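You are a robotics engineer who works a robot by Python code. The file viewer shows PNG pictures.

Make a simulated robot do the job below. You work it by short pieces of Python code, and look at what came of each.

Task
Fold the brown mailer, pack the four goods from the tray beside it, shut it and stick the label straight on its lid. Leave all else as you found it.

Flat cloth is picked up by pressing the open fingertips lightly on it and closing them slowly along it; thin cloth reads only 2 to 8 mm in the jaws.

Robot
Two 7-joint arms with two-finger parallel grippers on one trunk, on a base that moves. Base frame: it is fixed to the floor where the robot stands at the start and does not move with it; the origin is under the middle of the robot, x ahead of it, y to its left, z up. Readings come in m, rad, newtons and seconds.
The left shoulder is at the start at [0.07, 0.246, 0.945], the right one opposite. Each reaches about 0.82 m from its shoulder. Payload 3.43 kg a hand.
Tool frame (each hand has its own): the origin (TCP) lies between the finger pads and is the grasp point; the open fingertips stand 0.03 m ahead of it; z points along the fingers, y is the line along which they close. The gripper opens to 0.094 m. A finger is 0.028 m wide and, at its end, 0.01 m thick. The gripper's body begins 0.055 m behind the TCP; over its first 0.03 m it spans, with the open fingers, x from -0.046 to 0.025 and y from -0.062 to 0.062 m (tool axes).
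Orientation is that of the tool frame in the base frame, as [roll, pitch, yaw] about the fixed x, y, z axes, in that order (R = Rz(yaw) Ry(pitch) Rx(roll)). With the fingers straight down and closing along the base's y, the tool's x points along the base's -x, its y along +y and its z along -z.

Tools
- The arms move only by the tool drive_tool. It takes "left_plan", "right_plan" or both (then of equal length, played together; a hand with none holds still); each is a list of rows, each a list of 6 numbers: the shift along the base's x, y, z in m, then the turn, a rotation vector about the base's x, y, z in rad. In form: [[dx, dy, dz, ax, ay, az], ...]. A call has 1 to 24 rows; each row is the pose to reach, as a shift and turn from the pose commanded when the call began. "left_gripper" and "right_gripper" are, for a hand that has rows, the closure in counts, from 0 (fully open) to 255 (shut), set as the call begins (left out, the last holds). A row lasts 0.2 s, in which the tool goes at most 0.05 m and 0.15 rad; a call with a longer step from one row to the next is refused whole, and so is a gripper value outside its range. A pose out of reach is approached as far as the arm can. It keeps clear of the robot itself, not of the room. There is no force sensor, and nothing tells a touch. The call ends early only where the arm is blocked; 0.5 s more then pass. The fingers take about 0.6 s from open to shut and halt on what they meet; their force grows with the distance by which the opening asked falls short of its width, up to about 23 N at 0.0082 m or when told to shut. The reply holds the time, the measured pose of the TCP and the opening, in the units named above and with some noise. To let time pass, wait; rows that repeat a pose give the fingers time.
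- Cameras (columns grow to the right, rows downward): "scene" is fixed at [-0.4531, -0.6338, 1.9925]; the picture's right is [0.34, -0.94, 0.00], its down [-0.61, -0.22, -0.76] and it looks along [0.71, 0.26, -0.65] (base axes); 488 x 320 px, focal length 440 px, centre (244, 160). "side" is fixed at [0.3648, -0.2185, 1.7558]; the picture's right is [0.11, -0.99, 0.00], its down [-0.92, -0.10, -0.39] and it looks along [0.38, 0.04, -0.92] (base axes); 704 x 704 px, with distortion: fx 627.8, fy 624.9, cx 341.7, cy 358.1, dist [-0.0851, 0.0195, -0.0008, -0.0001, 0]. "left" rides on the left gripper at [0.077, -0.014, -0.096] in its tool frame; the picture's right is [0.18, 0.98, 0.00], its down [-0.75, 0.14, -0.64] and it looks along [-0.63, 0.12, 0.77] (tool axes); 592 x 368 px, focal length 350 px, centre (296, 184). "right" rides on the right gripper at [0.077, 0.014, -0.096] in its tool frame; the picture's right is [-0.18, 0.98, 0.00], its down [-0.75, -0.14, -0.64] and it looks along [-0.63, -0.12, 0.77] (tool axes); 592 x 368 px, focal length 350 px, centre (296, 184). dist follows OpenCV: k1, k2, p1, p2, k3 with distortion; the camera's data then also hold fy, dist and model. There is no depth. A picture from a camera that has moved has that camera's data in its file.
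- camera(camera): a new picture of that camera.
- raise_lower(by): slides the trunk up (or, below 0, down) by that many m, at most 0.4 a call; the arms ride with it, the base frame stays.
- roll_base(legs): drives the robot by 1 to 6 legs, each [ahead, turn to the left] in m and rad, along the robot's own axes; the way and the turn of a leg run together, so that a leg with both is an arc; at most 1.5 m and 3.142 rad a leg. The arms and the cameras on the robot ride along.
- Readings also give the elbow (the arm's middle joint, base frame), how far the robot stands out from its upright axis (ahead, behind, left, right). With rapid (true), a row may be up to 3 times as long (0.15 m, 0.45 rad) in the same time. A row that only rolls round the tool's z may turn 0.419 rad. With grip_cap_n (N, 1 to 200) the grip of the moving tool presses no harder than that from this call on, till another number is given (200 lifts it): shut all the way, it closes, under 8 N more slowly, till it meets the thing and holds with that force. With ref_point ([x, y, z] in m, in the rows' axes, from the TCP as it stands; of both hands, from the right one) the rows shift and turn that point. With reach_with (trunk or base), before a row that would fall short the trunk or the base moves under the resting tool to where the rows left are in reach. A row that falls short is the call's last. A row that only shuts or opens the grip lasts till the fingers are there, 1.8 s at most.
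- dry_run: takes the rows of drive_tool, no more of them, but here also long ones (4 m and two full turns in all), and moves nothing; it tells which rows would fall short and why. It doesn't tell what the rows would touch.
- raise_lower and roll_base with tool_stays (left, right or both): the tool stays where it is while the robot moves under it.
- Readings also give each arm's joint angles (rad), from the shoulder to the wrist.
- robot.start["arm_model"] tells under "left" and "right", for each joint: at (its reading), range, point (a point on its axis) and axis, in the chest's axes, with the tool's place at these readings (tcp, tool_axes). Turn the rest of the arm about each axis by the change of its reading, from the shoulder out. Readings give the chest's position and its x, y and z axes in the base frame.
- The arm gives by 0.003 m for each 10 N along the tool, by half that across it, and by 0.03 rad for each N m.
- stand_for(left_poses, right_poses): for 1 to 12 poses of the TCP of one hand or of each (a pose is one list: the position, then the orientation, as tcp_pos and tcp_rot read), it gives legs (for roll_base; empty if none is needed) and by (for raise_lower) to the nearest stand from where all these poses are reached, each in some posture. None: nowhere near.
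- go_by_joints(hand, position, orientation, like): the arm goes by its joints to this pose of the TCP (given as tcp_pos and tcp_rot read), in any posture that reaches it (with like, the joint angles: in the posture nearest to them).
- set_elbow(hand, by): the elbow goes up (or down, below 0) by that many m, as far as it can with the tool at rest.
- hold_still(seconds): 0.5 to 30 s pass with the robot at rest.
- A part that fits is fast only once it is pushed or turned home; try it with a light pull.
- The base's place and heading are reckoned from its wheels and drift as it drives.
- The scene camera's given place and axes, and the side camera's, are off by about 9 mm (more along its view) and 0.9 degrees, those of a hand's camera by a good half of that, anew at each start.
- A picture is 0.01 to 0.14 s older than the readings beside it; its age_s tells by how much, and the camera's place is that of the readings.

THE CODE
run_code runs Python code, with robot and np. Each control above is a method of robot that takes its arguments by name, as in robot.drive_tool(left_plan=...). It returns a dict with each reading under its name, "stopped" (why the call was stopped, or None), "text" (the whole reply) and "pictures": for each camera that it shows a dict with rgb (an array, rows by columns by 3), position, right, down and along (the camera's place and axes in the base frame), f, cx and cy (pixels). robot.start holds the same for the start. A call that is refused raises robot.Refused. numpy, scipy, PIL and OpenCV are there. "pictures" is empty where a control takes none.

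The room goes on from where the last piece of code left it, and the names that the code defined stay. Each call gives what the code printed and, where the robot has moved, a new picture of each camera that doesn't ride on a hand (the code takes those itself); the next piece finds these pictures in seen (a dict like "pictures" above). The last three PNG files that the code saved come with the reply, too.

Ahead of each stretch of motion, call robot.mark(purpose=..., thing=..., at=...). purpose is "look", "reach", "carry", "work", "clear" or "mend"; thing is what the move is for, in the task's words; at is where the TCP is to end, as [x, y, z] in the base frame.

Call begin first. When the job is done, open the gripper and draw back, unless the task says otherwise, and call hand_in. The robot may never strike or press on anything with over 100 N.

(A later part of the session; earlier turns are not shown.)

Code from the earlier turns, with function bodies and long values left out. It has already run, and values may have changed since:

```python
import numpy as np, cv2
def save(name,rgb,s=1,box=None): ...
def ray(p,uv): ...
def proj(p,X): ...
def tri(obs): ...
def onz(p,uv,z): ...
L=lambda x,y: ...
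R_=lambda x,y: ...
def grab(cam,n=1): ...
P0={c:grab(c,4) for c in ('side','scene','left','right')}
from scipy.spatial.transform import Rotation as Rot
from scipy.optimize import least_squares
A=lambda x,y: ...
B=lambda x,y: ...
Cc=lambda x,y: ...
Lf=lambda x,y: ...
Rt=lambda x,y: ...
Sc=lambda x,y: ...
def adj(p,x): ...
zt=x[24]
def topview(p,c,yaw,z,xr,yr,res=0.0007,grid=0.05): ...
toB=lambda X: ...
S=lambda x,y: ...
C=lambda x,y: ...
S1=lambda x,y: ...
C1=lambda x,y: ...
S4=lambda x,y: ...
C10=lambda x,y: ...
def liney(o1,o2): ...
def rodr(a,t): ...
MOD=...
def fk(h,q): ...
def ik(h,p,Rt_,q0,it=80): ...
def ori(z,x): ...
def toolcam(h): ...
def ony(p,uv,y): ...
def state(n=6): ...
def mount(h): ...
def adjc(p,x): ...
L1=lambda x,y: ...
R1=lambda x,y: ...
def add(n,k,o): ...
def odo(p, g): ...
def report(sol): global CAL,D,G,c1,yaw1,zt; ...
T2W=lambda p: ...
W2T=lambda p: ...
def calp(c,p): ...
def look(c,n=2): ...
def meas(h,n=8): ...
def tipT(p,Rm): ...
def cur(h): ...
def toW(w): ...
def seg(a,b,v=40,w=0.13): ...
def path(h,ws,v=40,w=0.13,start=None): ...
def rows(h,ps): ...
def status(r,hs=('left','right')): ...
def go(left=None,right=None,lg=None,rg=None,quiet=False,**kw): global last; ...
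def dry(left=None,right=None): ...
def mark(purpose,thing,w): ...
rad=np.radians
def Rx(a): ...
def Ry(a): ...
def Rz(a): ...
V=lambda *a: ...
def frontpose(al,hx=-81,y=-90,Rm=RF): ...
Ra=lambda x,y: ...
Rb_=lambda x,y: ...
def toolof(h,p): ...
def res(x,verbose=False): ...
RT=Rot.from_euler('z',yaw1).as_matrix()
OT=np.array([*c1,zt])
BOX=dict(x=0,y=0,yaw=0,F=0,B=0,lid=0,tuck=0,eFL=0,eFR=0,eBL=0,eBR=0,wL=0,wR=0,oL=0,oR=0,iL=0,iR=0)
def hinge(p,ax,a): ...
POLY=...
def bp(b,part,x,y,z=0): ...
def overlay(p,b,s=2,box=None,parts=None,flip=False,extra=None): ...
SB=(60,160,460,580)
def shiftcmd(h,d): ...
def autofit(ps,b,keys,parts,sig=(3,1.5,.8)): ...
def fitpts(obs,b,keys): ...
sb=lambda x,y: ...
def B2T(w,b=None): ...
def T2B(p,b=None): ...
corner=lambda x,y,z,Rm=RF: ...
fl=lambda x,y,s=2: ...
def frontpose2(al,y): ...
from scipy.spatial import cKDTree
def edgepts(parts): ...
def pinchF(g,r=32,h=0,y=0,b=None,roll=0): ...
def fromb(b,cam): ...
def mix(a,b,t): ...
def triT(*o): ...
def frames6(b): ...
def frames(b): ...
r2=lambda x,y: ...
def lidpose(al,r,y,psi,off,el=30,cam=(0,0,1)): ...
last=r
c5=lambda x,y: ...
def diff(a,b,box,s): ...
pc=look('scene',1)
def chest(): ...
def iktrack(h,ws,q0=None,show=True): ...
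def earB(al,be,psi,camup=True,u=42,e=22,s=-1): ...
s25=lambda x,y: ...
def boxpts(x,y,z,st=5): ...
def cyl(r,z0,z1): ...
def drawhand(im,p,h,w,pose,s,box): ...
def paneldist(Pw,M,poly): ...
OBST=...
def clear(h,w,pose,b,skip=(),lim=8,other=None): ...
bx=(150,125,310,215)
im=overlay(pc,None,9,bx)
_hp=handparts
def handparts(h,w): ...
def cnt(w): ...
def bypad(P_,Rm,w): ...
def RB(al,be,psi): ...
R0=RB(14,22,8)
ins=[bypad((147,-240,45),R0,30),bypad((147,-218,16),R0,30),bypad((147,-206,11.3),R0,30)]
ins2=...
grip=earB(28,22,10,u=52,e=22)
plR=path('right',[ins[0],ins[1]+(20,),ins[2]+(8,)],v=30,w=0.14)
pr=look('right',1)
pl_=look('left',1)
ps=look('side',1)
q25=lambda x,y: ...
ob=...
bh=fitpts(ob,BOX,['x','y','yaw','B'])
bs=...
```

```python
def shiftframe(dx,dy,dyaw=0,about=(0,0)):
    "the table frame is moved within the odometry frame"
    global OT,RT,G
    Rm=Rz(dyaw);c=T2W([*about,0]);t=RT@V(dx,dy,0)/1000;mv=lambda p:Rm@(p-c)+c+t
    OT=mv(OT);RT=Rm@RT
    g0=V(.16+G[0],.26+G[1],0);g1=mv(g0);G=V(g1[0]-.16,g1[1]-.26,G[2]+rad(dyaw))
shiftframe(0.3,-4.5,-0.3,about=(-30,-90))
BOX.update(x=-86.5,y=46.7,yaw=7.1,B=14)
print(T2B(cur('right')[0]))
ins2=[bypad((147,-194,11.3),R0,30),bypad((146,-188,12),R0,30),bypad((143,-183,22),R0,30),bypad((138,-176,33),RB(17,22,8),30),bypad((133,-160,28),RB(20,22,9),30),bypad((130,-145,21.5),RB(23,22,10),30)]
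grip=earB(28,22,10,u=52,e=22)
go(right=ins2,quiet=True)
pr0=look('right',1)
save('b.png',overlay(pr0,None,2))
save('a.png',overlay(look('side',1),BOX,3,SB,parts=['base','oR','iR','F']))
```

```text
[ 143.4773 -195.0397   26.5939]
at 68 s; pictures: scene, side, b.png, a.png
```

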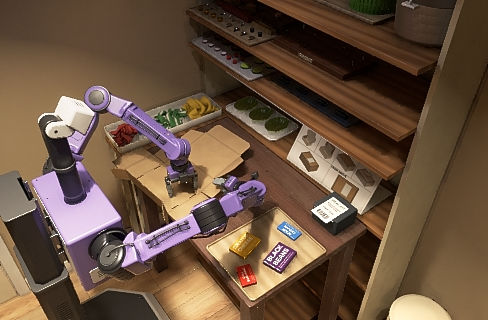

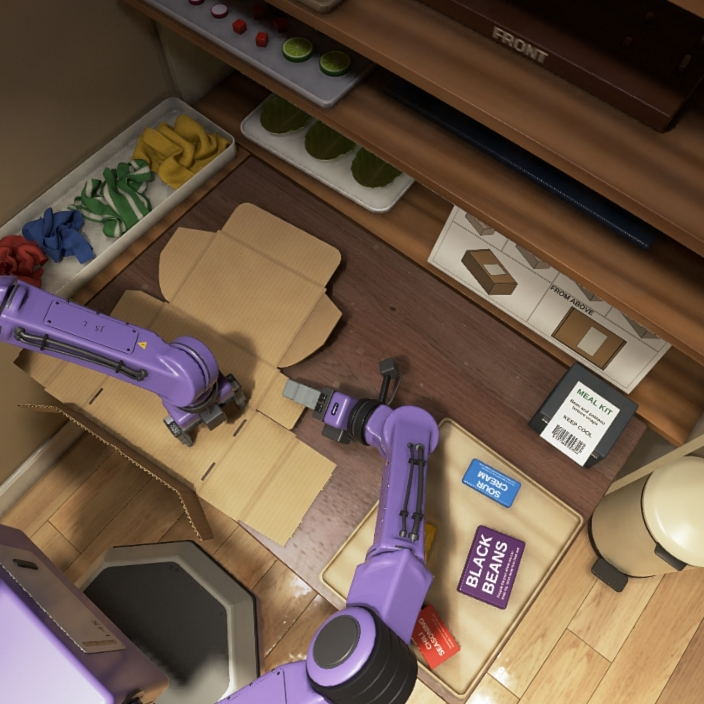

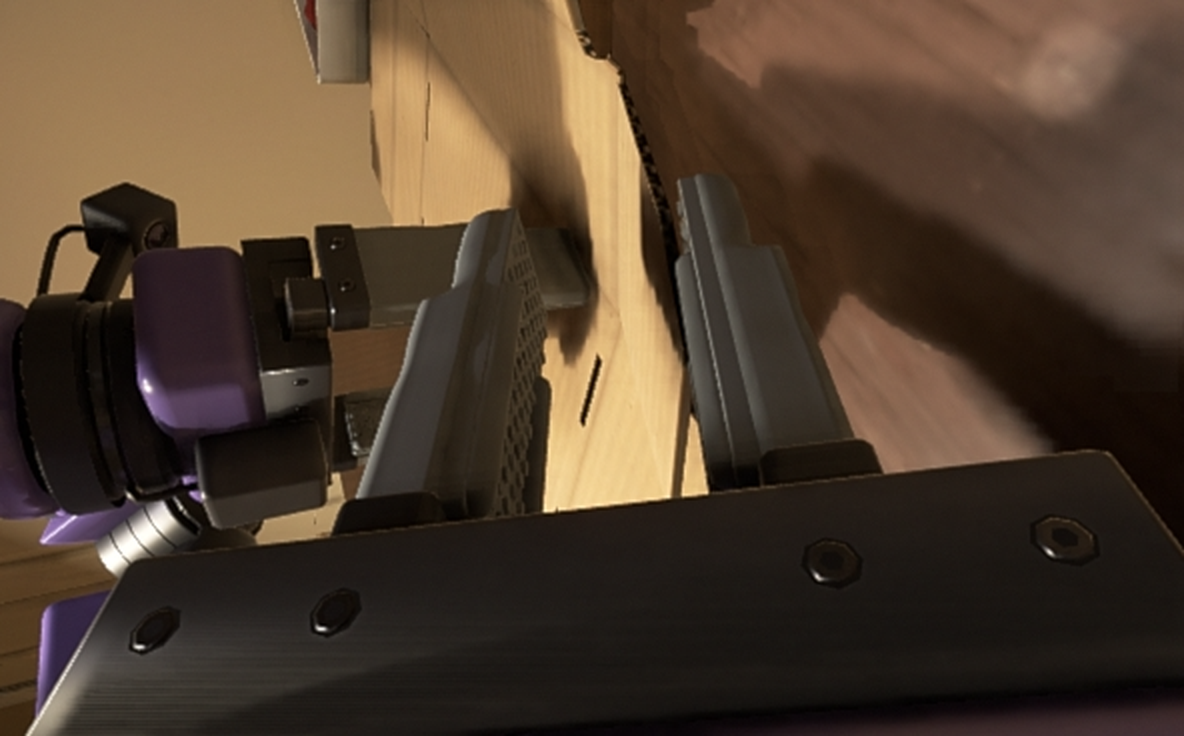

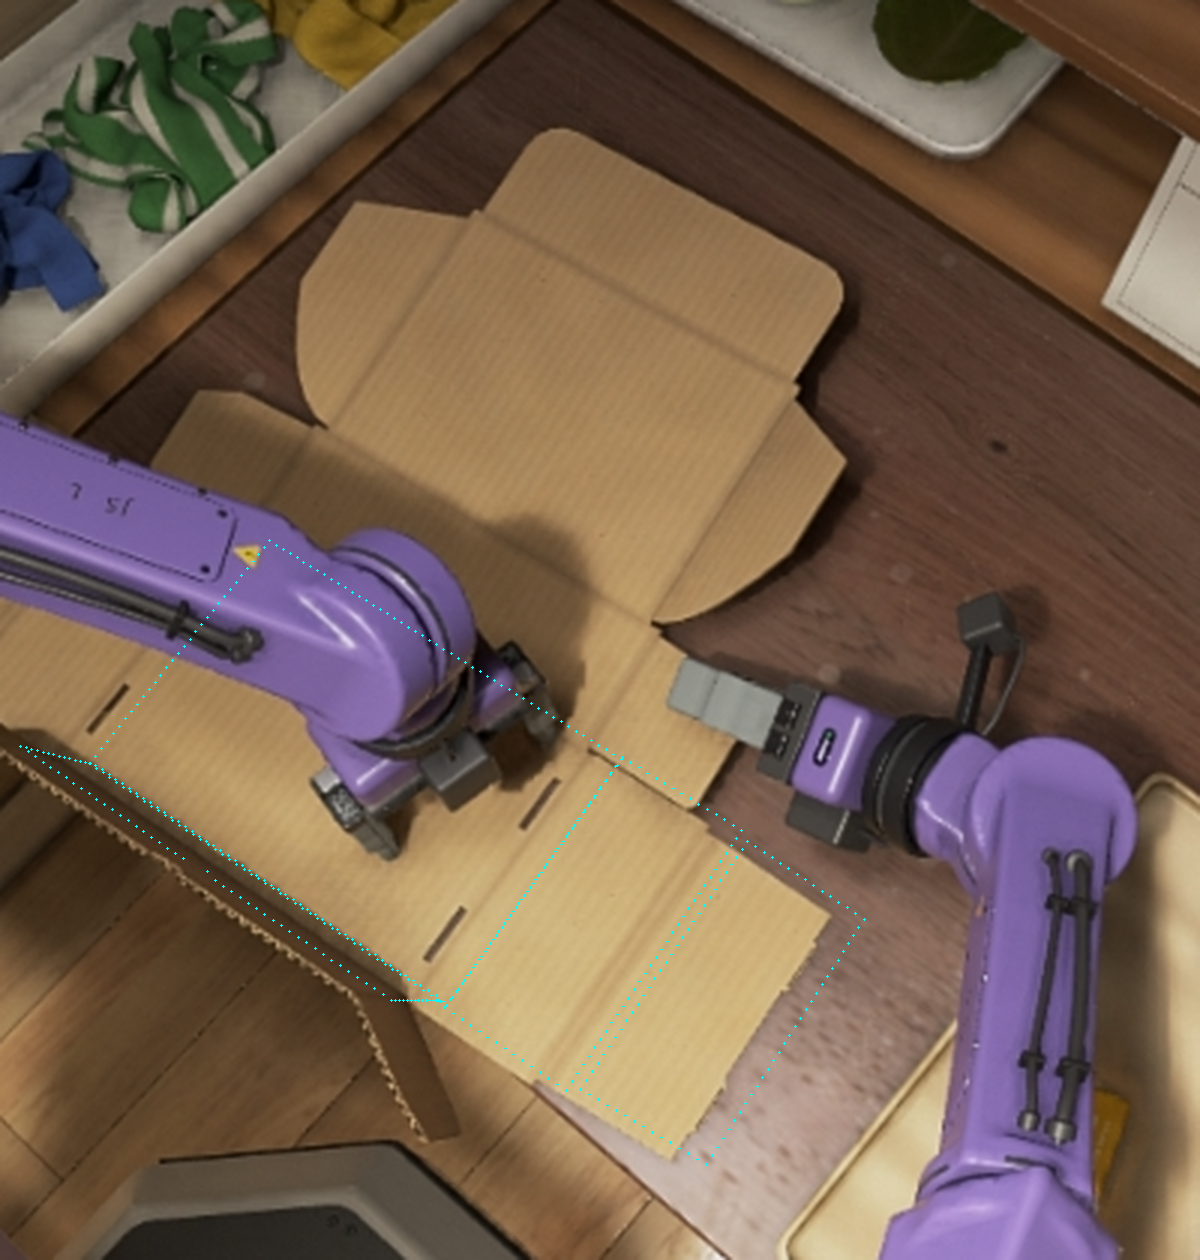

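```python
ps=look('side',1);pr=look('right',1);pc=look('scene',1)
b1={**BOX,'y':62,'B':20,'eBR':20}
b1.update(fitpts([(ps,sb(831,915),'iR',(76,-287.5)),(ps,sb(672,1160),'iR',(-76,-287.5)),(ps,sb(90,731),'base',(-60.3,119.7)),(ps,sb(427,959),'base',(-60.3,-119.7)),(ps,sb(558,780),'base',(59.7,-119.7)),(ps,sb(356,202),'wL',(289,183)),(ps,sb(201,391),'eBL',(142,200.5)),(ps,sb(801,386),'lid',(319,-115.5)),(ps,sb(473,211),'lid',(319,115.5)),(ps,sb(652,623),'lid',(161.5,-116)),(ps,sb(693,808),'eBR',(87,-200)),(pr,r2(599,356),'base',(59.7,-119.7)),(pr,r2(584,425),'base',(26.5,-119.7)),(pr,r2(612,58),'lid',(161.5,-116))],b1,['x','y','yaw','B','lid','eBR']));print(b1)
BOX.update(b1)
p,Rm=tipT(*meas('right',1)[:2]);f=frames(BOX)['eBR'];print('tip in ear frame',(p-f[:3,3])@f[:3,:3],'tool z',Rm[:,2]@f[:3,:3],'tool y',Rm[:,1]@f[:3,:3],'off',p-cur('right')[0])
print('left flap tips',bp(BOX,'iL',76,288),bp(BOX,'iL',-76,288))
def shiftof(uv,z,r=14):
    a=P0['side']['rgb'].mean(2).astype(np.float32);b=ps['rgb'].mean(2).astype(np.float32);u,v=uv
    m=cv2.matchTemplate(b[v-r-22:v+r+22,max(0,u-r-22):u+r+22],a[v-r:v+r,u-r:u+r],cv2.TM_CCOEFF_NORMED);_,mx,_,l=cv2.minMaxLoc(m)
    u2=max(0,u-r-22)+l[0]+r;v2=v-22+l[1];return (W2T(onz(ps,(u2,v2),zt+z))-W2T(onz(ps,uv,zt+z))).round(1),W2T(onz(ps,uv,zt+z)).round(0),round(mx,2)
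for uv in[(185,150),(120,200),(68,240),(230,138)]: print(shiftof(uv,0.03))
save('b.png',diff(P0['side']['rgb'],ps['rgb'],(0,80,260,380),4));save('a.png',overlay(pr,BOX,2,parts=['eBR','oR','B']))
```

```text
res [-0.6 -0.  -0.8 -0.2  0.   0.3 -0.2  0.3 -0.4 -0.2  0.5 -0.3 -0.2 -0.4 -1.3  1.   0.  -0.5 -0.5  0.1 -0.   0.1  1.7  1.6  0.3  0.2 -0.2 -1.3]
{'x': -95.67, 'y': 63.48, 'yaw': 6.92, 'F': 77.43, 'B': 13.14, 'lid': 0.03, 'tuck': 0, 'eFL': -34, 'eFR': -33.35, 'eBL': 0, 'eBR': 14.81, 'wL': 0, 'wR': 33.65, 'oL': 0, 'oR': 0, 'iL': 0, 'iR': 0}
tip in ear frame [ 141.2888 -167.4559   11.1535] tool z [-0.1046  0.983  -0.1511] tool y [ 0.1667 -0.1325 -0.9771] off [ 3.8225 -6.3861 -0.6827]
left flap tips [-54.9228 358.5388   0.    ] [-205.8156  340.2253    0.    ]
(array([-4.4,  9.7, -0. ]), array([306., 414.,  30.]), 0.96)
(array([-3.7, 16.1,  0. ]), array([142., 425.,  30.]), 0.97)
(array([-1.1, 19.2,  0. ]), array([ 19., 434.,  30.]), 0.92)
(array([-3.1,  8.1,  0. ]), array([384., 366.,  30.]), 0.84)
at 68 s; pictures: b.png, a.png
```

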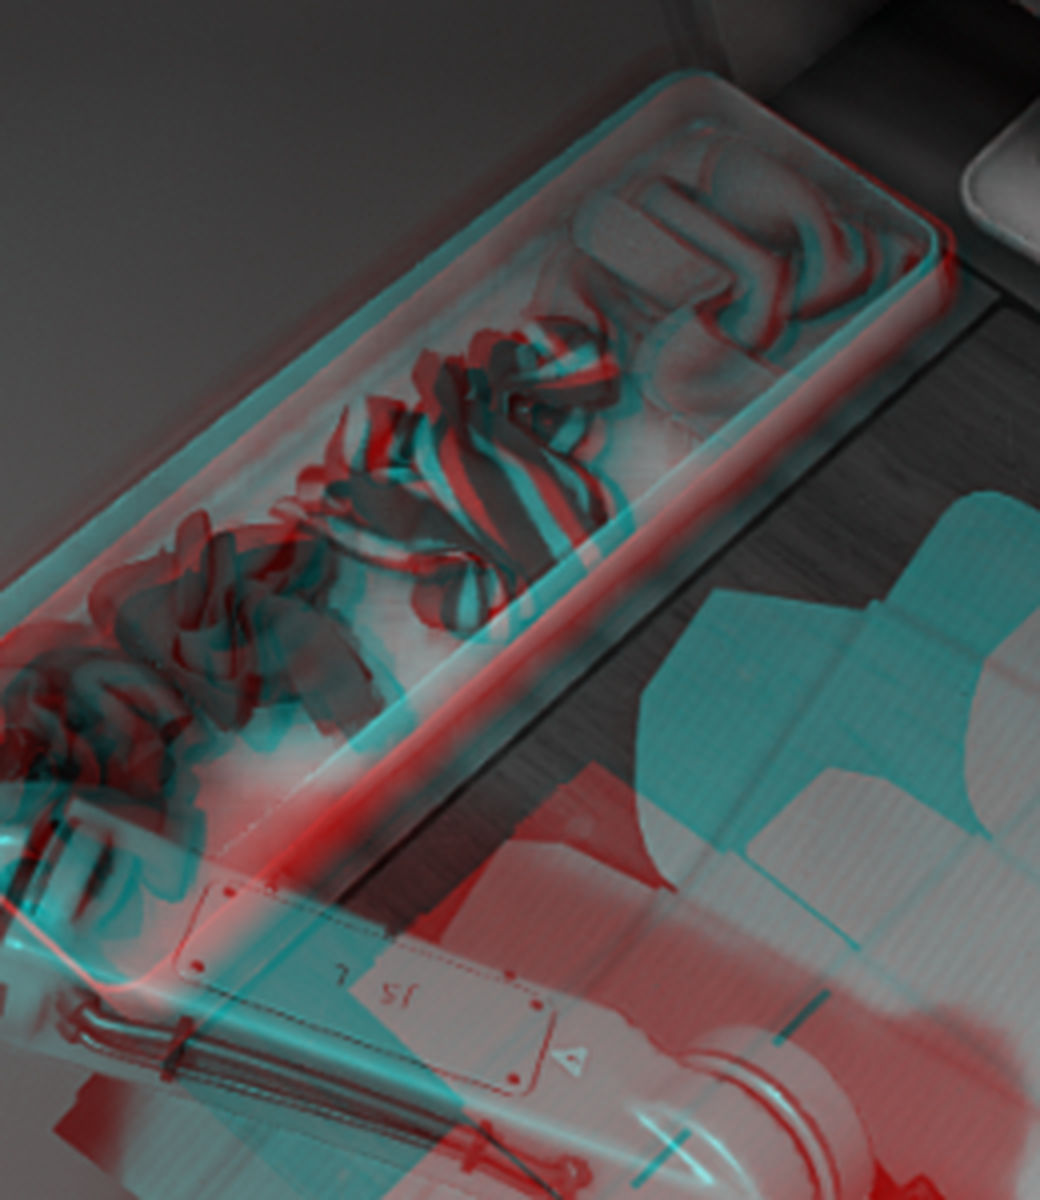

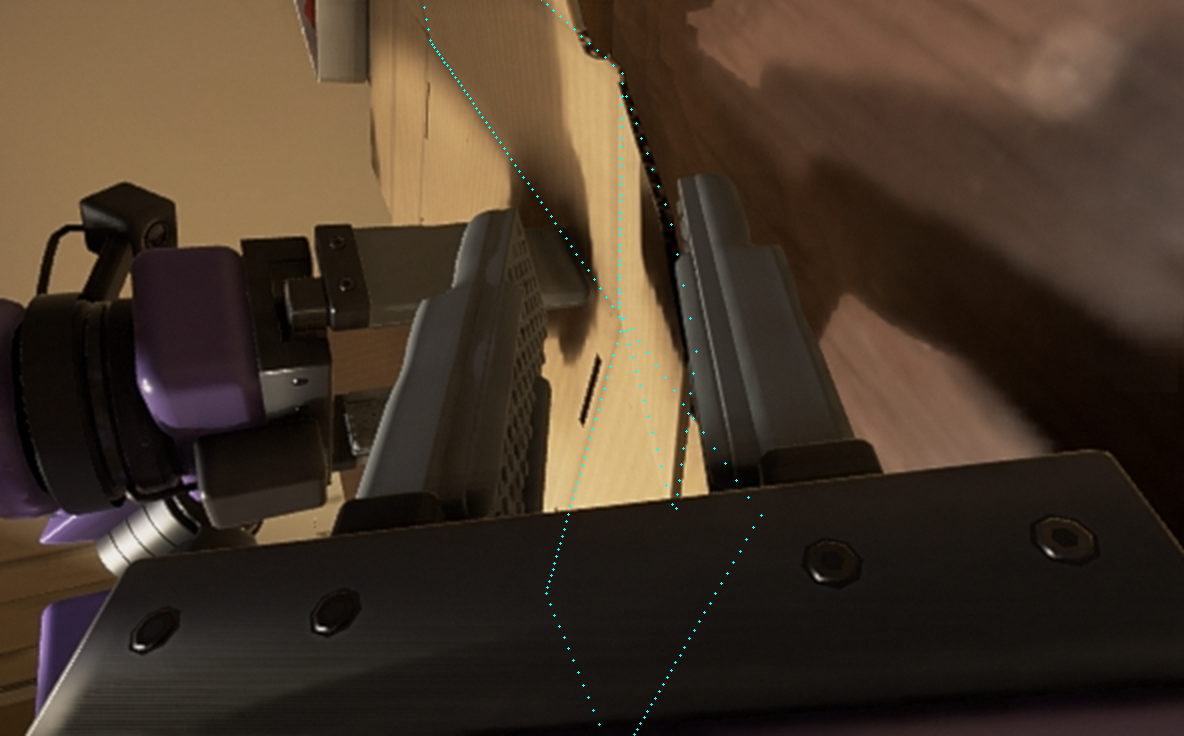

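```python
import inspect
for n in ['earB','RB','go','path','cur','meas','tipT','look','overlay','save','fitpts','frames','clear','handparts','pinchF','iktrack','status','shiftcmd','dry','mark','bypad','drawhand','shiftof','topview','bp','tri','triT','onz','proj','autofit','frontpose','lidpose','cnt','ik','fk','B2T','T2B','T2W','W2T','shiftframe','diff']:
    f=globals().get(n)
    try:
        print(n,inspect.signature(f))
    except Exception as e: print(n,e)
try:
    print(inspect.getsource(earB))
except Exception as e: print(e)
print(BOX)
ps_=look('side',1); pr=look('right',1); pl=look('left',1); pc=look('scene',1)
save('a.png',ps_['rgb'],3,SB); save('b.png',pr['rgb'],2); save('c.png',pl['rgb'],2)
```

```text
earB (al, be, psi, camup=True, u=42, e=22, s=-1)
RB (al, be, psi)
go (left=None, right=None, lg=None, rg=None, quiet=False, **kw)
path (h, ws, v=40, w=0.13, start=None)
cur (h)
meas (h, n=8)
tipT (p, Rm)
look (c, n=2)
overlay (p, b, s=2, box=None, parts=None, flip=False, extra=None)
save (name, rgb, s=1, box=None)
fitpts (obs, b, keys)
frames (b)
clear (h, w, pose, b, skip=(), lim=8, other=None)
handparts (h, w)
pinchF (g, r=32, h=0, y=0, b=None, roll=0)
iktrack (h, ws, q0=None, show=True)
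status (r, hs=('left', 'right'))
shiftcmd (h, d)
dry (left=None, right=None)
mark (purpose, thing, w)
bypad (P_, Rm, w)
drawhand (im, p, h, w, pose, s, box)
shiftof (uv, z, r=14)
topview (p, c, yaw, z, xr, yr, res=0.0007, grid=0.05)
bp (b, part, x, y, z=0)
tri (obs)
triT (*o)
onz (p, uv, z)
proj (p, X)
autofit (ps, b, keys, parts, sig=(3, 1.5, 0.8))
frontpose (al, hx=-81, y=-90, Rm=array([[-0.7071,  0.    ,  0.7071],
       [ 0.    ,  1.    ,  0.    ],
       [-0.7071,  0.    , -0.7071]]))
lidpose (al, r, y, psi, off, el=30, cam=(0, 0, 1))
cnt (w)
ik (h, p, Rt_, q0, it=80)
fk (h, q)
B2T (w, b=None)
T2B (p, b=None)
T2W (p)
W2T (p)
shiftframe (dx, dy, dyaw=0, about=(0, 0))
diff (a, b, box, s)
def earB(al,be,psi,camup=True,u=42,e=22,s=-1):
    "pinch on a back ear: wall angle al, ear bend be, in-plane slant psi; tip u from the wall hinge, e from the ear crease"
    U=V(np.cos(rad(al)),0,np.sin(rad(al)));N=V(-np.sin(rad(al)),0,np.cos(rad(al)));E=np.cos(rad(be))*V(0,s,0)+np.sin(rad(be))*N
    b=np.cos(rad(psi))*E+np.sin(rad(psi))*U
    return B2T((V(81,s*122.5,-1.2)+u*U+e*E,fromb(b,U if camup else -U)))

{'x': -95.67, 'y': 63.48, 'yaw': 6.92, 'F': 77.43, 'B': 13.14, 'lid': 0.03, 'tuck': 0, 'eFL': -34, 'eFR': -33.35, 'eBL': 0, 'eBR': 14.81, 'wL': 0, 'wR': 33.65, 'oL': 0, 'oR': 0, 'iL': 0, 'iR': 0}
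at 68 s; pictures: a.png, b.png, c.png
```

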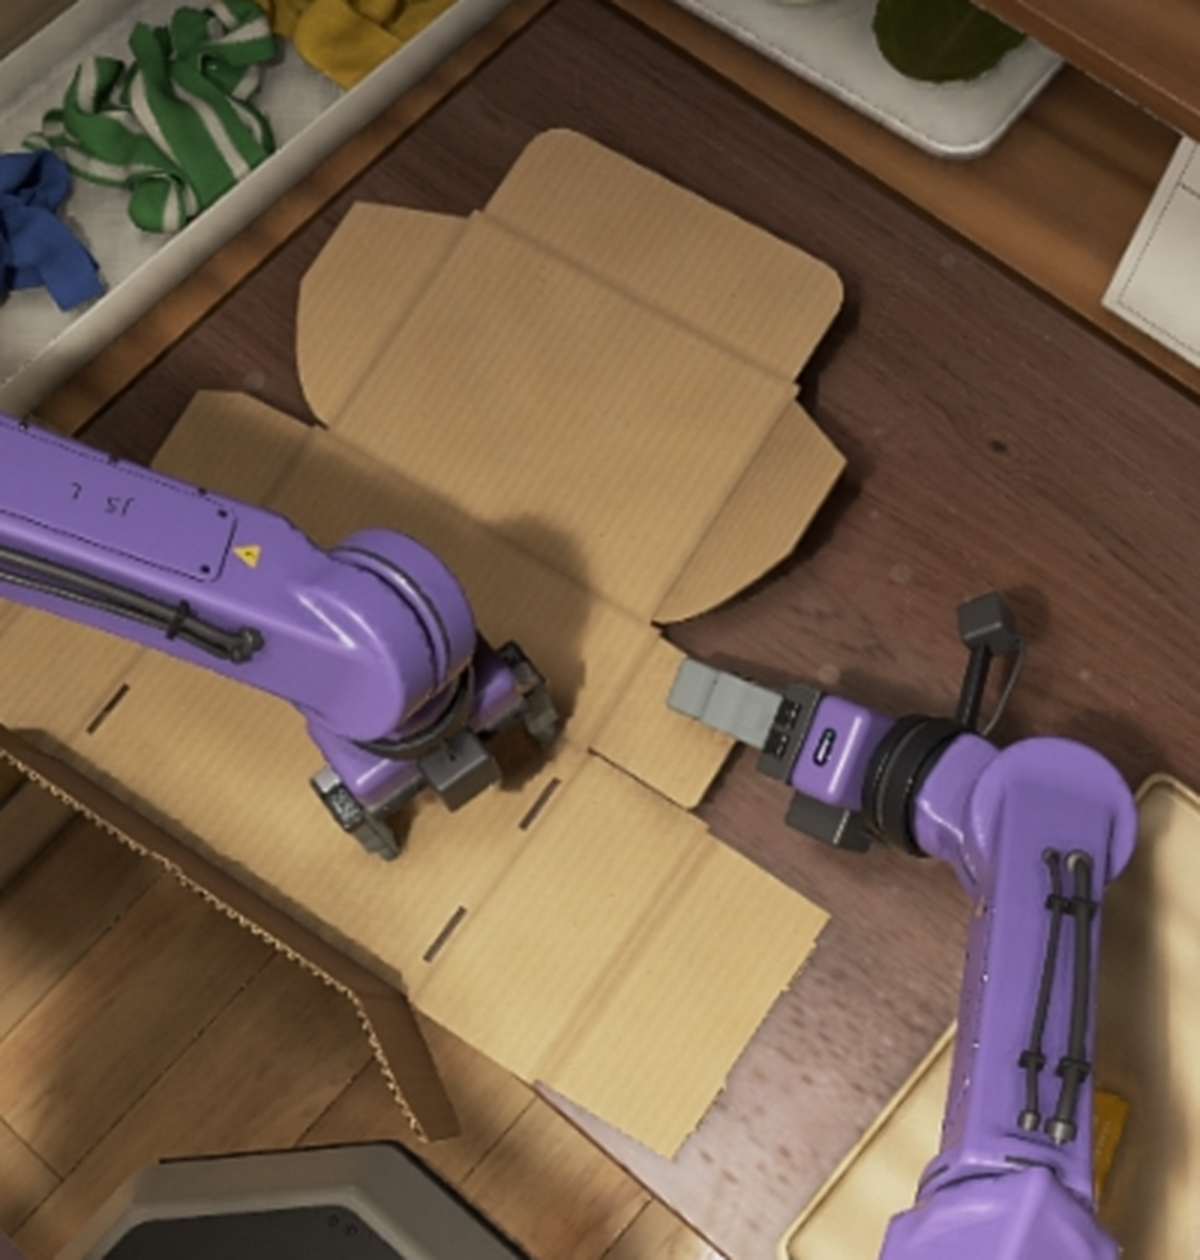

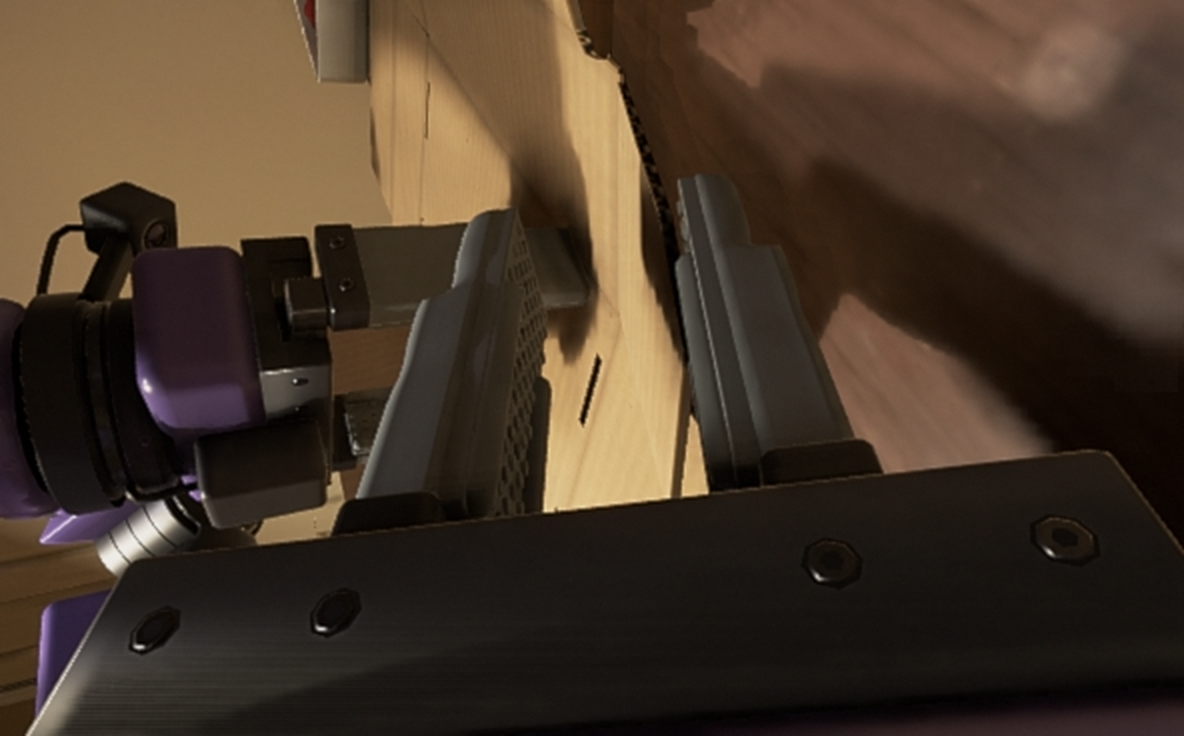

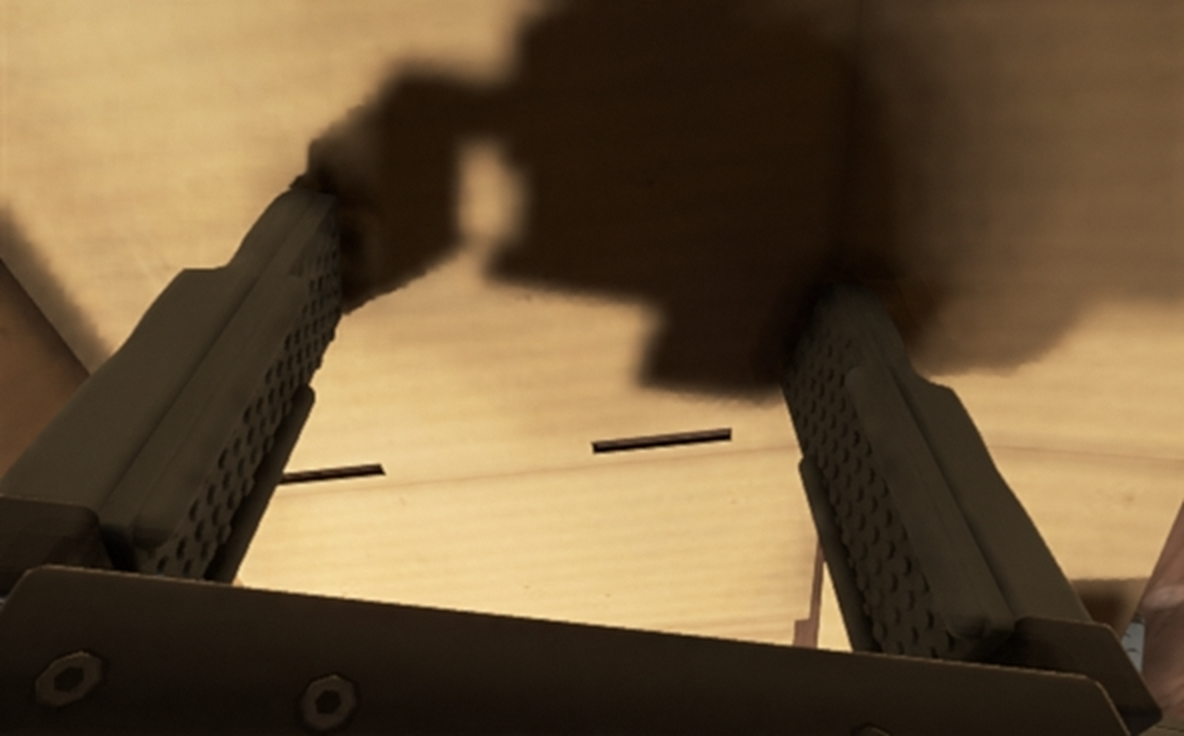

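```python
print(OBST)
print(MOD['right']['rng'],MOD['left']['rng'])
status(last)
print(cur('left'),cur('right'))
```

```text
{'tray': ((-140, 195), (-572, -298), (-3, 22)), 'bin': ((-150, 385), (328, 545), (-3, 55)), 'disp': ((250, 378), (-535, -408), (-3, 75)), 'shelf': ((335, 800), (-700, 560), (240, 900)), 'wall': ((-2000, 900), (550, 700), (-800, 2000))}
[[-1.1519  2.9671]
 [-0.4014  2.5656]
 [-2.5656  2.5656]
 [ 0.0349  2.5133]
 [-2.8623  2.8623]
 [-2.8623  2.8623]
 [-3.002   3.002 ]] [[-1.1519  2.9671]
 [-0.4014  2.5656]
 [-2.5656  2.5656]
 [ 0.0349  2.5133]
 [-2.8623  2.8623]
 [-2.8623  2.8623]
 [-3.002   3.002 ]]
left tip [-60.2  -5.7  -0.5] off [-0.3 -0.4  7. ] rot off [ 0.3 -0.1  0.2] w 0.0933 q [2.349, 0.311, 0.845, 1.852, -0.538, -1.255, -0.354] elbow [-225.  246.  365.]
right tip [ 56.2 -81.2  35.7] off [ 2.6 -5.7 -0.3] rot off [-0.  -0.6 -0.3] w 0.0308 q [2.053, 0.389, 0.586, 1.351, 0.864, -1.218, 2.681] elbow [-182. -407.  287.]
(array([-59.9462,  -5.2344,  -7.5   ]), array([[ 0.2028,  0.9792,  0.    ],
       [ 0.9792, -0.2028,  0.    ],
       [ 0.    ,  0.    , -1.    ]])) (array([ 53.5267, -75.5617,  36.0091]), array([[ 0.9049,  0.4058, -0.1284],
       [ 0.275 , -0.327 ,  0.9042],
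       [ 0.3249, -0.8535, -0.4074]]))
at 68 s; pictures: none, as the robot has not moved
```

```python
def ang(A,B_): return np.degrees(np.linalg.norm(Rot.from_matrix(A@B_.T).as_rotvec()))
c=cur('right')
def fitear(pose,psi0=10,s=-1,camup=True,x0=(23,22,10,56,42)):
    def r_(x):
        w=earB(x[0],x[1],x[2],camup,x[3],x[4],s);return np.r_[w[0]-pose[0],60*Rot.from_matrix(w[1]@pose[1].T).as_rotvec()]
    s_=least_squares(r_,x0);return s_.x.round(1),s_.fun.round(1)
print(fitear(c)); print(fitear((c[0]-7*c[1][:,2],c[1])))
L=cur('left')
for al,be in((25,20),(35,15),(45,12),(55,8),(65,5),(75,3),(85,0)):
    w=earB(al,be,10,True,56,42);b={**BOX,'B':al,'eBR':be}
    print(al,w[0].round(0),clear('right',7,w,b,skip=('eBR',),other=('left',94,L)), clear('left',94,L,b,skip=('base',)))
iktrack('right',[earB(al,be,10,True,56,42) for al,be in((25,20),(35,15),(45,12),(55,8),(65,5),(75,3),(85,0))]);
```

```text
(array([23.5, 22.2, 10.3, 61. , 36.3]), array([ 0.2, -0.1, -0.3, -0.2, -0.4,  0. ]))
(array([23.5, 22.2, 10.3, 62.3, 43.2]), array([ 0.1, -0.1, -0.3, -0.3, -0.4,  0. ]))
25 [ 49. -82.  35.] [] ['f+/B 0', 'f+/table -5.1', 'f-/table -5.1']
35 [ 44. -84.  40.] [] ['f+/B 0', 'f+/table -5.1', 'f-/table -5.1']
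45 [ 38. -85.  45.] [] ['f+/B 0', 'f+/table -5.1', 'f-/table -5.1']
55 [ 32. -86.  48.] [] ['f+/B 0', 'f+/table -5.1', 'f-/table -5.1']
65 [ 25. -87.  51.] [] ['f+/B 0', 'f+/table -5.1', 'f-/table -5.1']
75 [ 17. -89.  53.] [] ['f+/B 0', 'f+/table -5.1', 'f-/table -5.1']
85 [  9. -89.  55.] [] ['f+/B 0', 'f+/lid 0', 'f+/table -5.1', 'f-/table -5.1', 'rail/B 8', 'rail/lid 8']
  err 0.000 [ 2.05  0.42  0.6   1.39  0.87 -1.21  2.62] elbow [-185. -415.  284.] wrist [  76. -284.  119.]
  err 0.000 [ 2.01  0.49  0.65  1.43  0.87 -1.19  2.4 ] elbow [-188. -432.  274.] wrist [  68. -292.  108.]
  err 0.000 [ 2.    0.54  0.69  1.48  0.85 -1.16  2.19] elbow [-193. -445.  269.] wrist [  58. -296.  103.]
  err 0.000 [ 1.97  0.58  0.73  1.49  0.84 -1.17  2.01] elbow [-195. -455.  259.] wrist [  55. -300.   97.]
  err 0.000 [ 1.95  0.62  0.77  1.51  0.82 -1.17  1.83] elbow [-198. -463.  253.] wrist [  50. -302.   94.]
  err 0.000 [ 1.94  0.65  0.79  1.55  0.79 -1.15  1.65] elbow [-203. -472.  250.] wrist [  42. -303.   93.]
  err 0.000 [ 1.92  0.68  0.82  1.57  0.75 -1.16  1.49] elbow [-205. -477.  245.] wrist [  39. -304.   93.]
at 68 s; pictures: none, as the robot has not moved
```

```python
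w0=earB(23.5,22,10,True,61,43.5);w1=earB(24,21,10,True,59,43)
print(w0[0],w1[0],cur('right')[0])
mark('reach','mailer: right back ear',w1)
go(right=[w0],quiet=True)
go(right=[w1,w1,w1],rg=255)
ps=look('side',1); pr=look('right',1)
b={**BOX,'B':24,'eBR':21}
save('a.png',overlay(ps,b,3,SB)); save('b.png',overlay(pr,b,2,parts=['B','eBR','base','oR','wR']))
```

```text
[ 53.4413 -82.4501  38.0675] [ 51.6203 -82.4812  36.875 ] [ 53.5267 -75.5617  36.0091]
left tip [-59.4  -4.3   0.8] off [0.6 0.9 8.3] rot off [ 0.  -0.2  0. ] w 0.0936 q [2.349, 0.312, 0.845, 1.852, -0.539, -1.253, -0.356] elbow [-224.  249.  369.]
right tip [ 50.6 -81.9  36.5] off [-1.   0.6 -0.4] rot off [ 0.4 -0.1  0. ] w 0.0058 q [2.047, 0.412, 0.595, 1.372, 0.869, -1.218, 2.649] elbow [-183. -410.  288.]
t 69.3
at 69 s; pictures: scene, side, a.png, b.png
```

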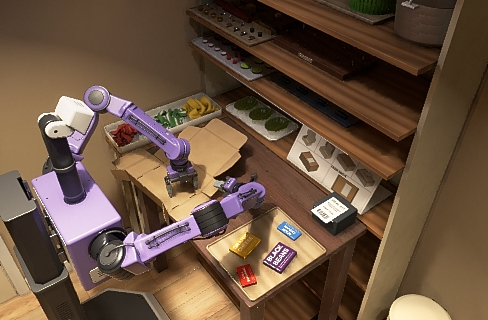

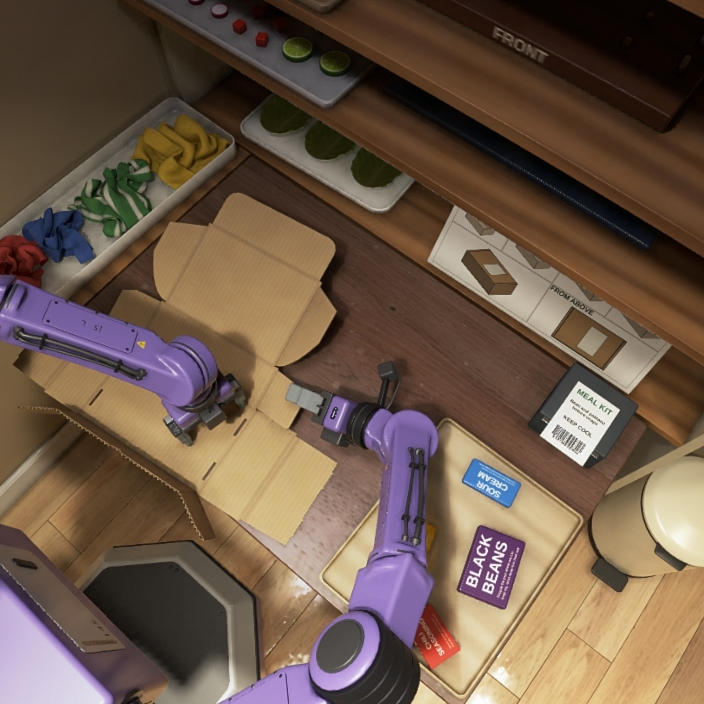

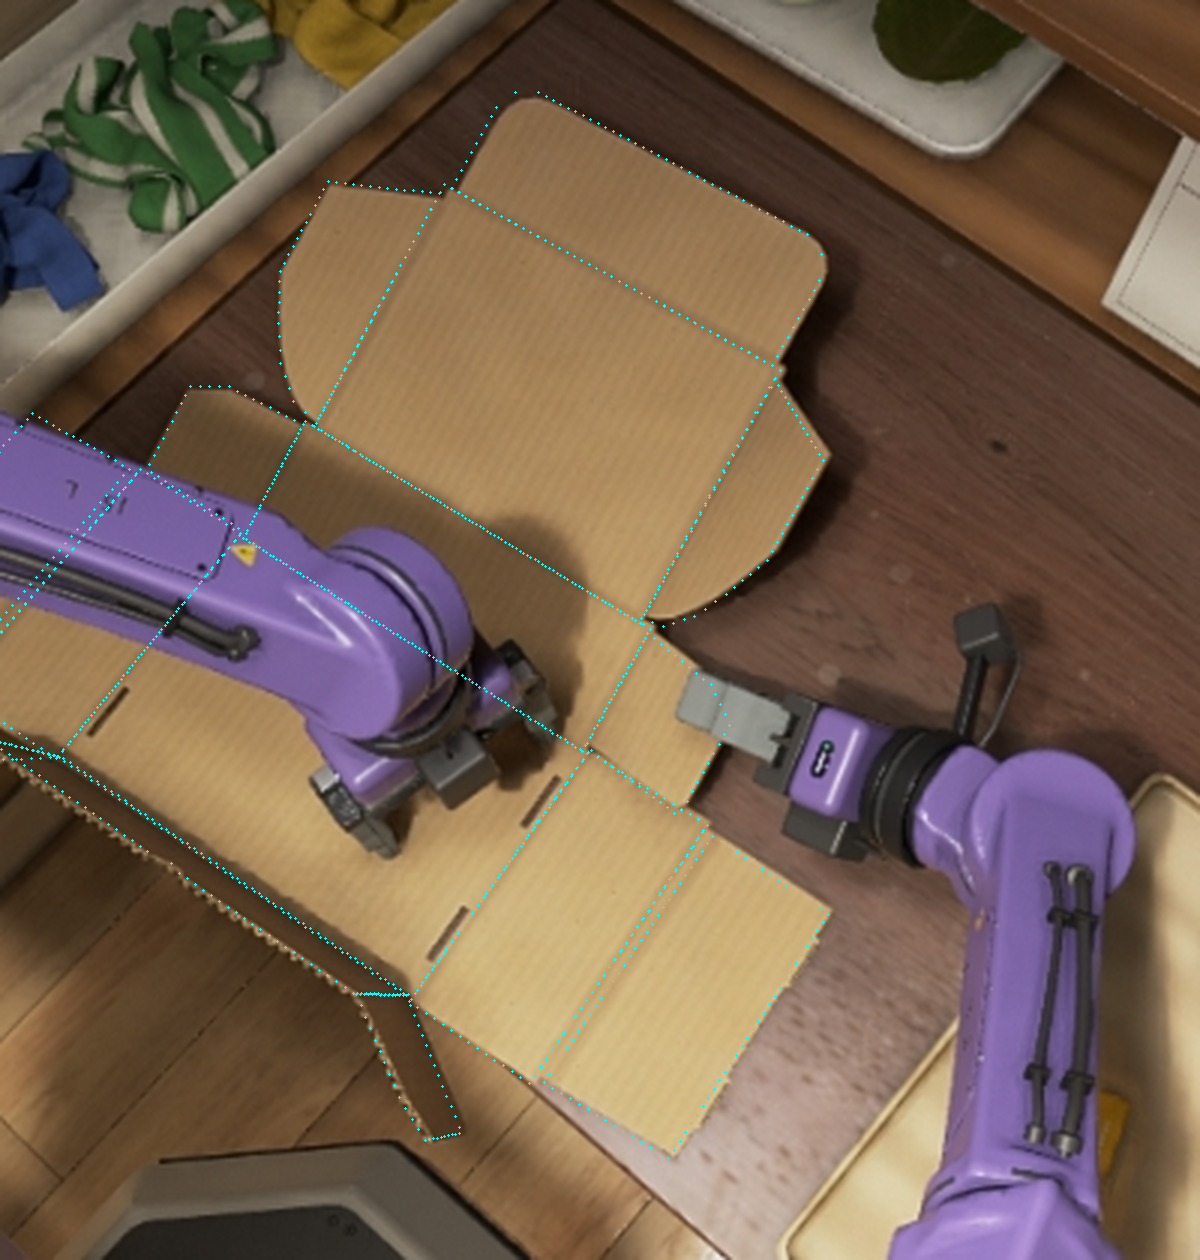

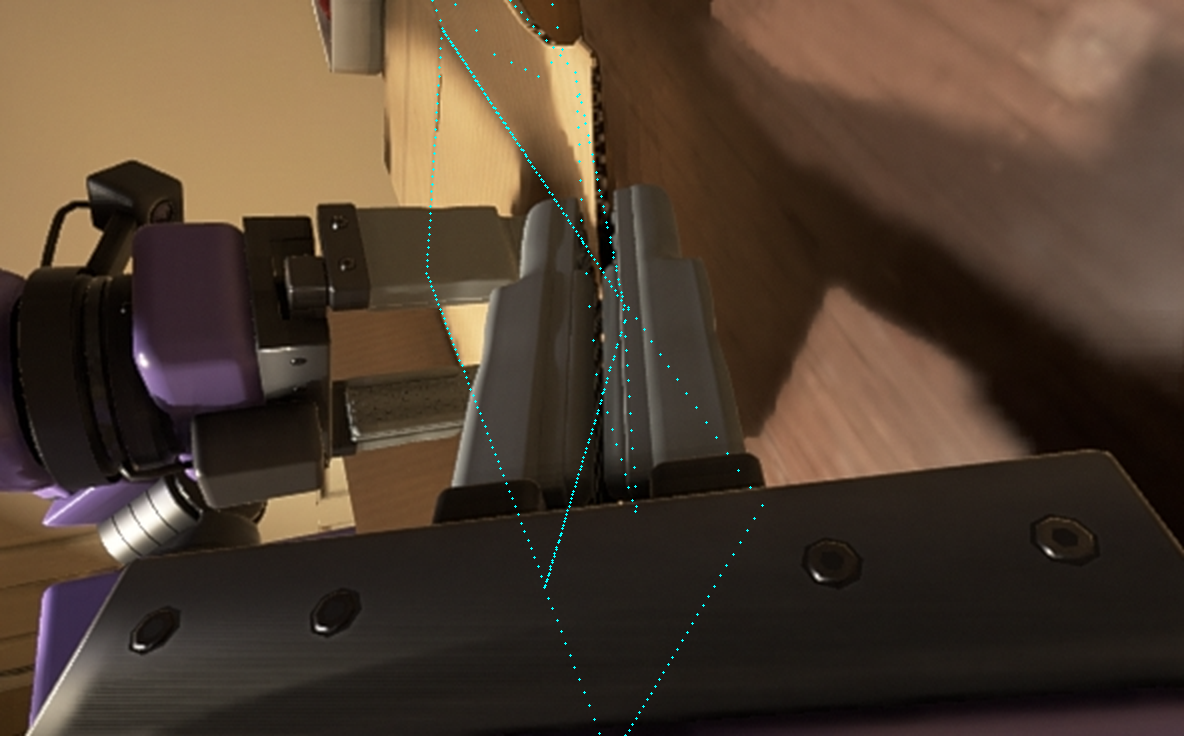

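```python
BOX.update(B=24,eBR=21)
L=cur('left')
def earBt(al,be,psi,u,e,s,back=0,camup=True):
    w=earB(al,be,psi,camup,u,e,s);return (w[0]-back*w[1][:,2],w[1])
pre=earBt(82,0,35,32,28,1,70);g=earBt(82,0,35,32,28,1)
print(pre,g, ang(L[1],pre[1]))
b={**BOX,'B':82,'eBR':15}
for w in(pre,g): print(clear('left',40,w,b,skip=('eBL',),lim=15))
up=(L[0]+V(-8,5,40),L[1])
P=path('left',[up,(V(-85,200,130),Rot.from_matrix([L[1],pre[1]]).mean(weights=[.3,.7]).as_matrix()),pre,g])
print(len(P))
iktrack('left',P);
```

```text
(array([-30.3332, 280.7756,  70.2482]), array([[ 0.1823, -0.9831,  0.0194],
       [-0.5557, -0.1193, -0.8228],
       [ 0.8112,  0.1392, -0.568 ]])) (array([-28.9717, 223.1794,  30.4886]), array([[ 0.1823, -0.9831,  0.0194],
       [-0.5557, -0.1193, -0.8228],
       [ 0.8112,  0.1392, -0.568 ]])) 159.8504545872936
[]
['rail/bin 11', 'body/bin 7', 'knob/bin 0', 'cam/wL 11']
28
  err 0.000 [ 2.37  0.33  0.86  1.86 -0.51 -1.28 -0.36] elbow [-233.  253.  370.] wrist [-64.  -3. 232.]
  err 0.000 [ 2.41  0.35  0.87  1.86 -0.46 -1.33 -0.35] elbow [-242.  258.  378.] wrist [-68.  -0. 252.]
  err 0.000 [ 2.44  0.41  0.88  1.94 -0.55 -1.3  -0.43] elbow [-251.  276.  379.] wrist [-82.  13. 257.]
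  err 0.000 [ 2.46  0.48  0.88  2.01 -0.64 -1.27 -0.51] elbow [-260.  296.  377.] wrist [-95.  27. 261.]
  err 0.000 [ 2.48  0.56  0.89  2.07 -0.73 -1.25 -0.6 ] elbow [-270.  316.  373.] wrist [-107.   43.  264.]
  err 0.000 [ 2.49  0.65  0.89  2.14 -0.81 -1.23 -0.69] elbow [-280.  338.  365.] wrist [-119.   60.  266.]
  err 0.000 [ 2.5   0.74  0.9   2.2  -0.88 -1.22 -0.79] elbow [-291.  359.  355.] wrist [-130.   78.  267.]
  err 0.000 [ 2.51  0.84  0.9   2.25 -0.95 -1.21 -0.91] elbow [-304.  381.  340.] wrist [-139.   97.  268.]
  err 0.000 [ 2.51  0.95  0.9   2.29 -1.   -1.2  -1.04] elbow [-317.  402.  323.] wrist [-148.  117.  268.]
  err 0.000 [ 2.51  1.06  0.91  2.33 -1.04 -1.2  -1.19] elbow [-332.  421.  302.] wrist [-154.  138.  268.]
  err 0.000 [ 2.5   1.16  0.91  2.36 -1.06 -1.2  -1.36] elbow [-348.  437.  280.] wrist [-159.  159.  268.]
  err 0.000 [ 2.49  1.27  0.92  2.37 -1.06 -1.2  -1.54] elbow [-364.  450.  257.] wrist [-163.  181.  267.]
  err 0.000 [ 2.48  1.37  0.93  2.38 -1.04 -1.2  -1.74] elbow [-380.  459.  236.] wrist [-165.  203.  265.]
  err 0.000 [ 2.48  1.45  0.94  2.37 -0.99 -1.2  -1.95] elbow [-394.  465.  216.] wrist [-165.  224.  264.]
  err 0.000 [ 2.47  1.53  0.95  2.35 -0.93 -1.22 -2.16] elbow [-407.  468.  200.] wrist [-164.  246.  263.]
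  err 0.000 [ 2.47  1.58  0.95  2.32 -0.85 -1.23 -2.37] elbow [-417.  470.  187.] wrist [-160.  267.  261.]
  err 0.000 [ 2.47  1.62  0.95  2.29 -0.76 -1.26 -2.57] elbow [-425.  471.  178.] wrist [-156.  287.  260.]
  err 0.000 [ 2.47  1.65  0.94  2.24 -0.66 -1.3  -2.76] elbow [-429.  471.  172.] wrist [-150.  307.  259.]
  err 0.000 [ 2.48  1.66  0.94  2.19 -0.56 -1.35 -2.94] elbow [-431.  471.  169.] wrist [-142.  326.  259.]
  err 0.005 [ 2.96  1.76  0.51  2.14 -0.53 -1.52 -2.98] elbow [-426.  467.  136.] wrist [-139.  343.  260.]
  err 0.026 [ 2.96  1.85  0.57  2.15 -0.48 -1.66 -2.98] elbow [-431.  463.  113.] wrist [-149.  358.  264.]
  err 0.047 [ 2.96  1.91  0.63  2.14 -0.4  -1.8  -2.98] elbow [-435.  459.   98.] wrist [-158.  373.  268.]
  err 0.067 [ 2.96  1.98  0.63  2.1  -0.38 -1.91 -2.98] elbow [-438.  453.   80.] wrist [-157.  394.  254.]
  err 0.087 [ 2.96  2.04  0.64  2.06 -0.34 -2.03 -2.98] elbow [-441.  447.   65.] wrist [-156.  415.  241.]
  err 0.107 [ 2.96  2.08  0.65  2.01 -0.28 -2.17 -2.98] elbow [-443.  441.   54.] wrist [-155.  437.  227.]
  err 0.127 [ 2.96  2.11  0.66  1.94 -0.19 -2.31 -2.98] elbow [-444.  437.   46.] wrist [-154.  460.  213.]
  err 0.130 [ 2.96  2.21  0.62  2.04 -0.33 -2.24 -2.98] elbow [-448.  423.   21.] wrist [-159.  430.  192.]
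  err 0.133 [ 2.96  2.31  0.56  2.13 -0.47 -2.18 -2.98] elbow [-451.  405.   -2.] wrist [-163.  400.  170.]
at 69 s; pictures: none, as the robot has not moved
```

```python
def margins(h,q): r=MOD[h]['rng'];return np.minimum(q-r[:,0],r[:,1]-q)
def iktr(h,ws,q0=None):
    cp,cR=chest();q=np.array(q0 if q0 is not None else last[h+'_joint angles']);E=[];Q=[];EL=[];WR=[]
    for w in ws:
        p,Rm=toW(w);q,e,pts=ik(h,cR.T@(p-cp),cR.T@Rm,q);E.append(e);Q.append(q);EL.append(W2T(cp+cR@pts[3]));WR.append(W2T(cp+cR@pts[5]))
    return np.array(E),np.array(Q),np.array(EL),np.array(WR)
def allik(h,w,n=30,seed=0):
    rs=np.random.RandomState(seed);r=MOD[h]['rng'];cp,cR=chest();p,Rm=toW(w);out=[]
    for i in range(n):
        q0=np.array(last[h+'_joint angles'])+rs.randn(7)*V(.3,.3,.4,.3,1,.5,1.5)[:7] if False else np.clip(np.array(last[h+'_joint angles'])+rs.randn(7)*np.array([.3,.3,.4,.3,1,.5,1.8]),r[:,0]+.05,r[:,1]-.05)
        q,e,pts=ik(h,cR.T@(p-cp),cR.T@Rm,q0)
        if e<1e-3: out.append((margins(h,q).min(),q.round(2),W2T(cp+cR@pts[3]).round(0),W2T(cp+cR@pts[5]).round(0)))
    return sorted(out,key=lambda t:-t[0])
B0=dict(BOX)
BOX.update(x=-45,y=10,yaw=0)
for camup,psi in((True,35),(False,50)):
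  for be in(0,60,90,145):
    o=allik('left',earB(85,be,psi,camup,35,32,1),14);print(camup,psi,be,len(o))
    for t in o[:3]: print('   %.2f'%t[0],*t[1:])
BOX.update(B0)
print(W2T(chest()[0]))
```

```text
True 35 0 7
   0.93 [ 2.03  0.96  0.82  1.38  0.2  -1.46  1.97] [-269.  405.  246.] [ 50. 345. 159.]
   0.67 [ 2.3   0.61  0.2   1.38  0.8  -1.5   1.62] [-245.  343.  321.] [ 50. 345. 159.]
   0.65 [ 2.31  0.56  0.14  1.38  0.89 -1.52  1.59] [-241.  332.  327.] [ 50. 345. 159.]
True 35 60 14
   0.22 [ 2.29  1.42  0.81  2.29 -1.7  -0.73 -2.43] [-380.  463.  209.] [-133.  239.  175.]
   0.22 [ 1.99  1.45  1.12  2.29 -1.69 -0.78 -2.44] [-381.  464.  195.] [-133.  239.  175.]
   0.22 [ 2.2   1.43  0.9   2.29 -1.69 -0.75 -2.43] [-381.  464.  205.] [-133.  239.  175.]
True 35 90 13
   0.11 [ 0.92  1.08  2.22  2.4  -1.99 -1.76 -1.46] [-307.  425.  100.] [-161.  132.  178.]
   0.11 [ 2.37  1.    0.74  2.4  -1.99 -1.23 -1.17] [-307.  413.  292.] [-161.  132.  178.]
   0.11 [ 2.16  1.09  0.96  2.4  -1.97 -1.35 -1.24] [-305.  427.  253.] [-161.  132.  178.]
True 35 145 14
   0.67 [ 2.14  0.26  0.96  1.82 -1.02 -2.12 -0.11] [-192.  234.  320.] [-71. -41. 170.]
   0.60 [ 2.23  0.2   0.86  1.82 -1.01 -1.97 -0.18] [-202.  216.  342.] [-71. -41. 170.]
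   0.52 [ 2.31  0.12  0.78  1.82 -0.98 -1.84 -0.25] [-213.  195.  361.] [-71. -41. 170.]
False 50 0 12
   1.09 [ 1.68  1.01  1.47  1.43 -0.34 -1.65 -0.7 ] [-265.  411.  198.] [ 54. 306. 202.]
   1.03 [ 1.94  0.97  1.11  1.43 -0.19 -1.54 -0.84] [-265.  405.  236.] [ 54. 306. 202.]
   0.97 [ 2.    0.95  1.01  1.43 -0.15 -1.51 -0.89] [-265.  402.  246.] [ 54. 306. 202.]
False 50 60 11
   0.36 [ 2.58  1.1   0.55  2.16 -1.24 -0.82  0.6 ] [-345.  431.  292.] [-96. 219. 215.]
   0.36 [ 2.14  1.26  1.06  2.16 -1.32 -1.07  0.69] [-341.  449.  230.] [-96. 219. 215.]
   0.36 [ 2.33  1.22  0.85  2.16 -1.29 -0.98  0.67] [-342.  445.  251.] [-96. 219. 215.]
False 50 90 8
   0.28 [ 2.49  0.87  0.71  2.24 -1.51 -1.13  1.66] [-303.  390.  328.] [-119.  132.  217.]
   0.28 [ 2.3   0.98  0.91  2.24 -1.52 -1.29  1.67] [-297.  408.  289.] [-119.  132.  217.]
   0.28 [ 2.34  0.96  0.88  2.24 -1.52 -1.26  1.67] [-298.  406.  296.] [-119.  132.  217.]
False 50 145 14
   0.43 [ 2.43  0.14  0.69  1.78 -0.83 -1.54  2.57] [-236.  204.  386.] [-45. -10. 210.]
   0.42 [ 2.42  0.16  0.7   1.78 -0.84 -1.55  2.58] [-234.  207.  384.] [-45. -10. 210.]
   0.20 [ 2.15  0.38  1.01  1.78 -0.95 -1.96  2.81] [-201.  266.  321.] [-45. -10. 210.]
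[-510.3687  -66.692   181.5493]
at 69 s; pictures: none, as the robot has not moved
```

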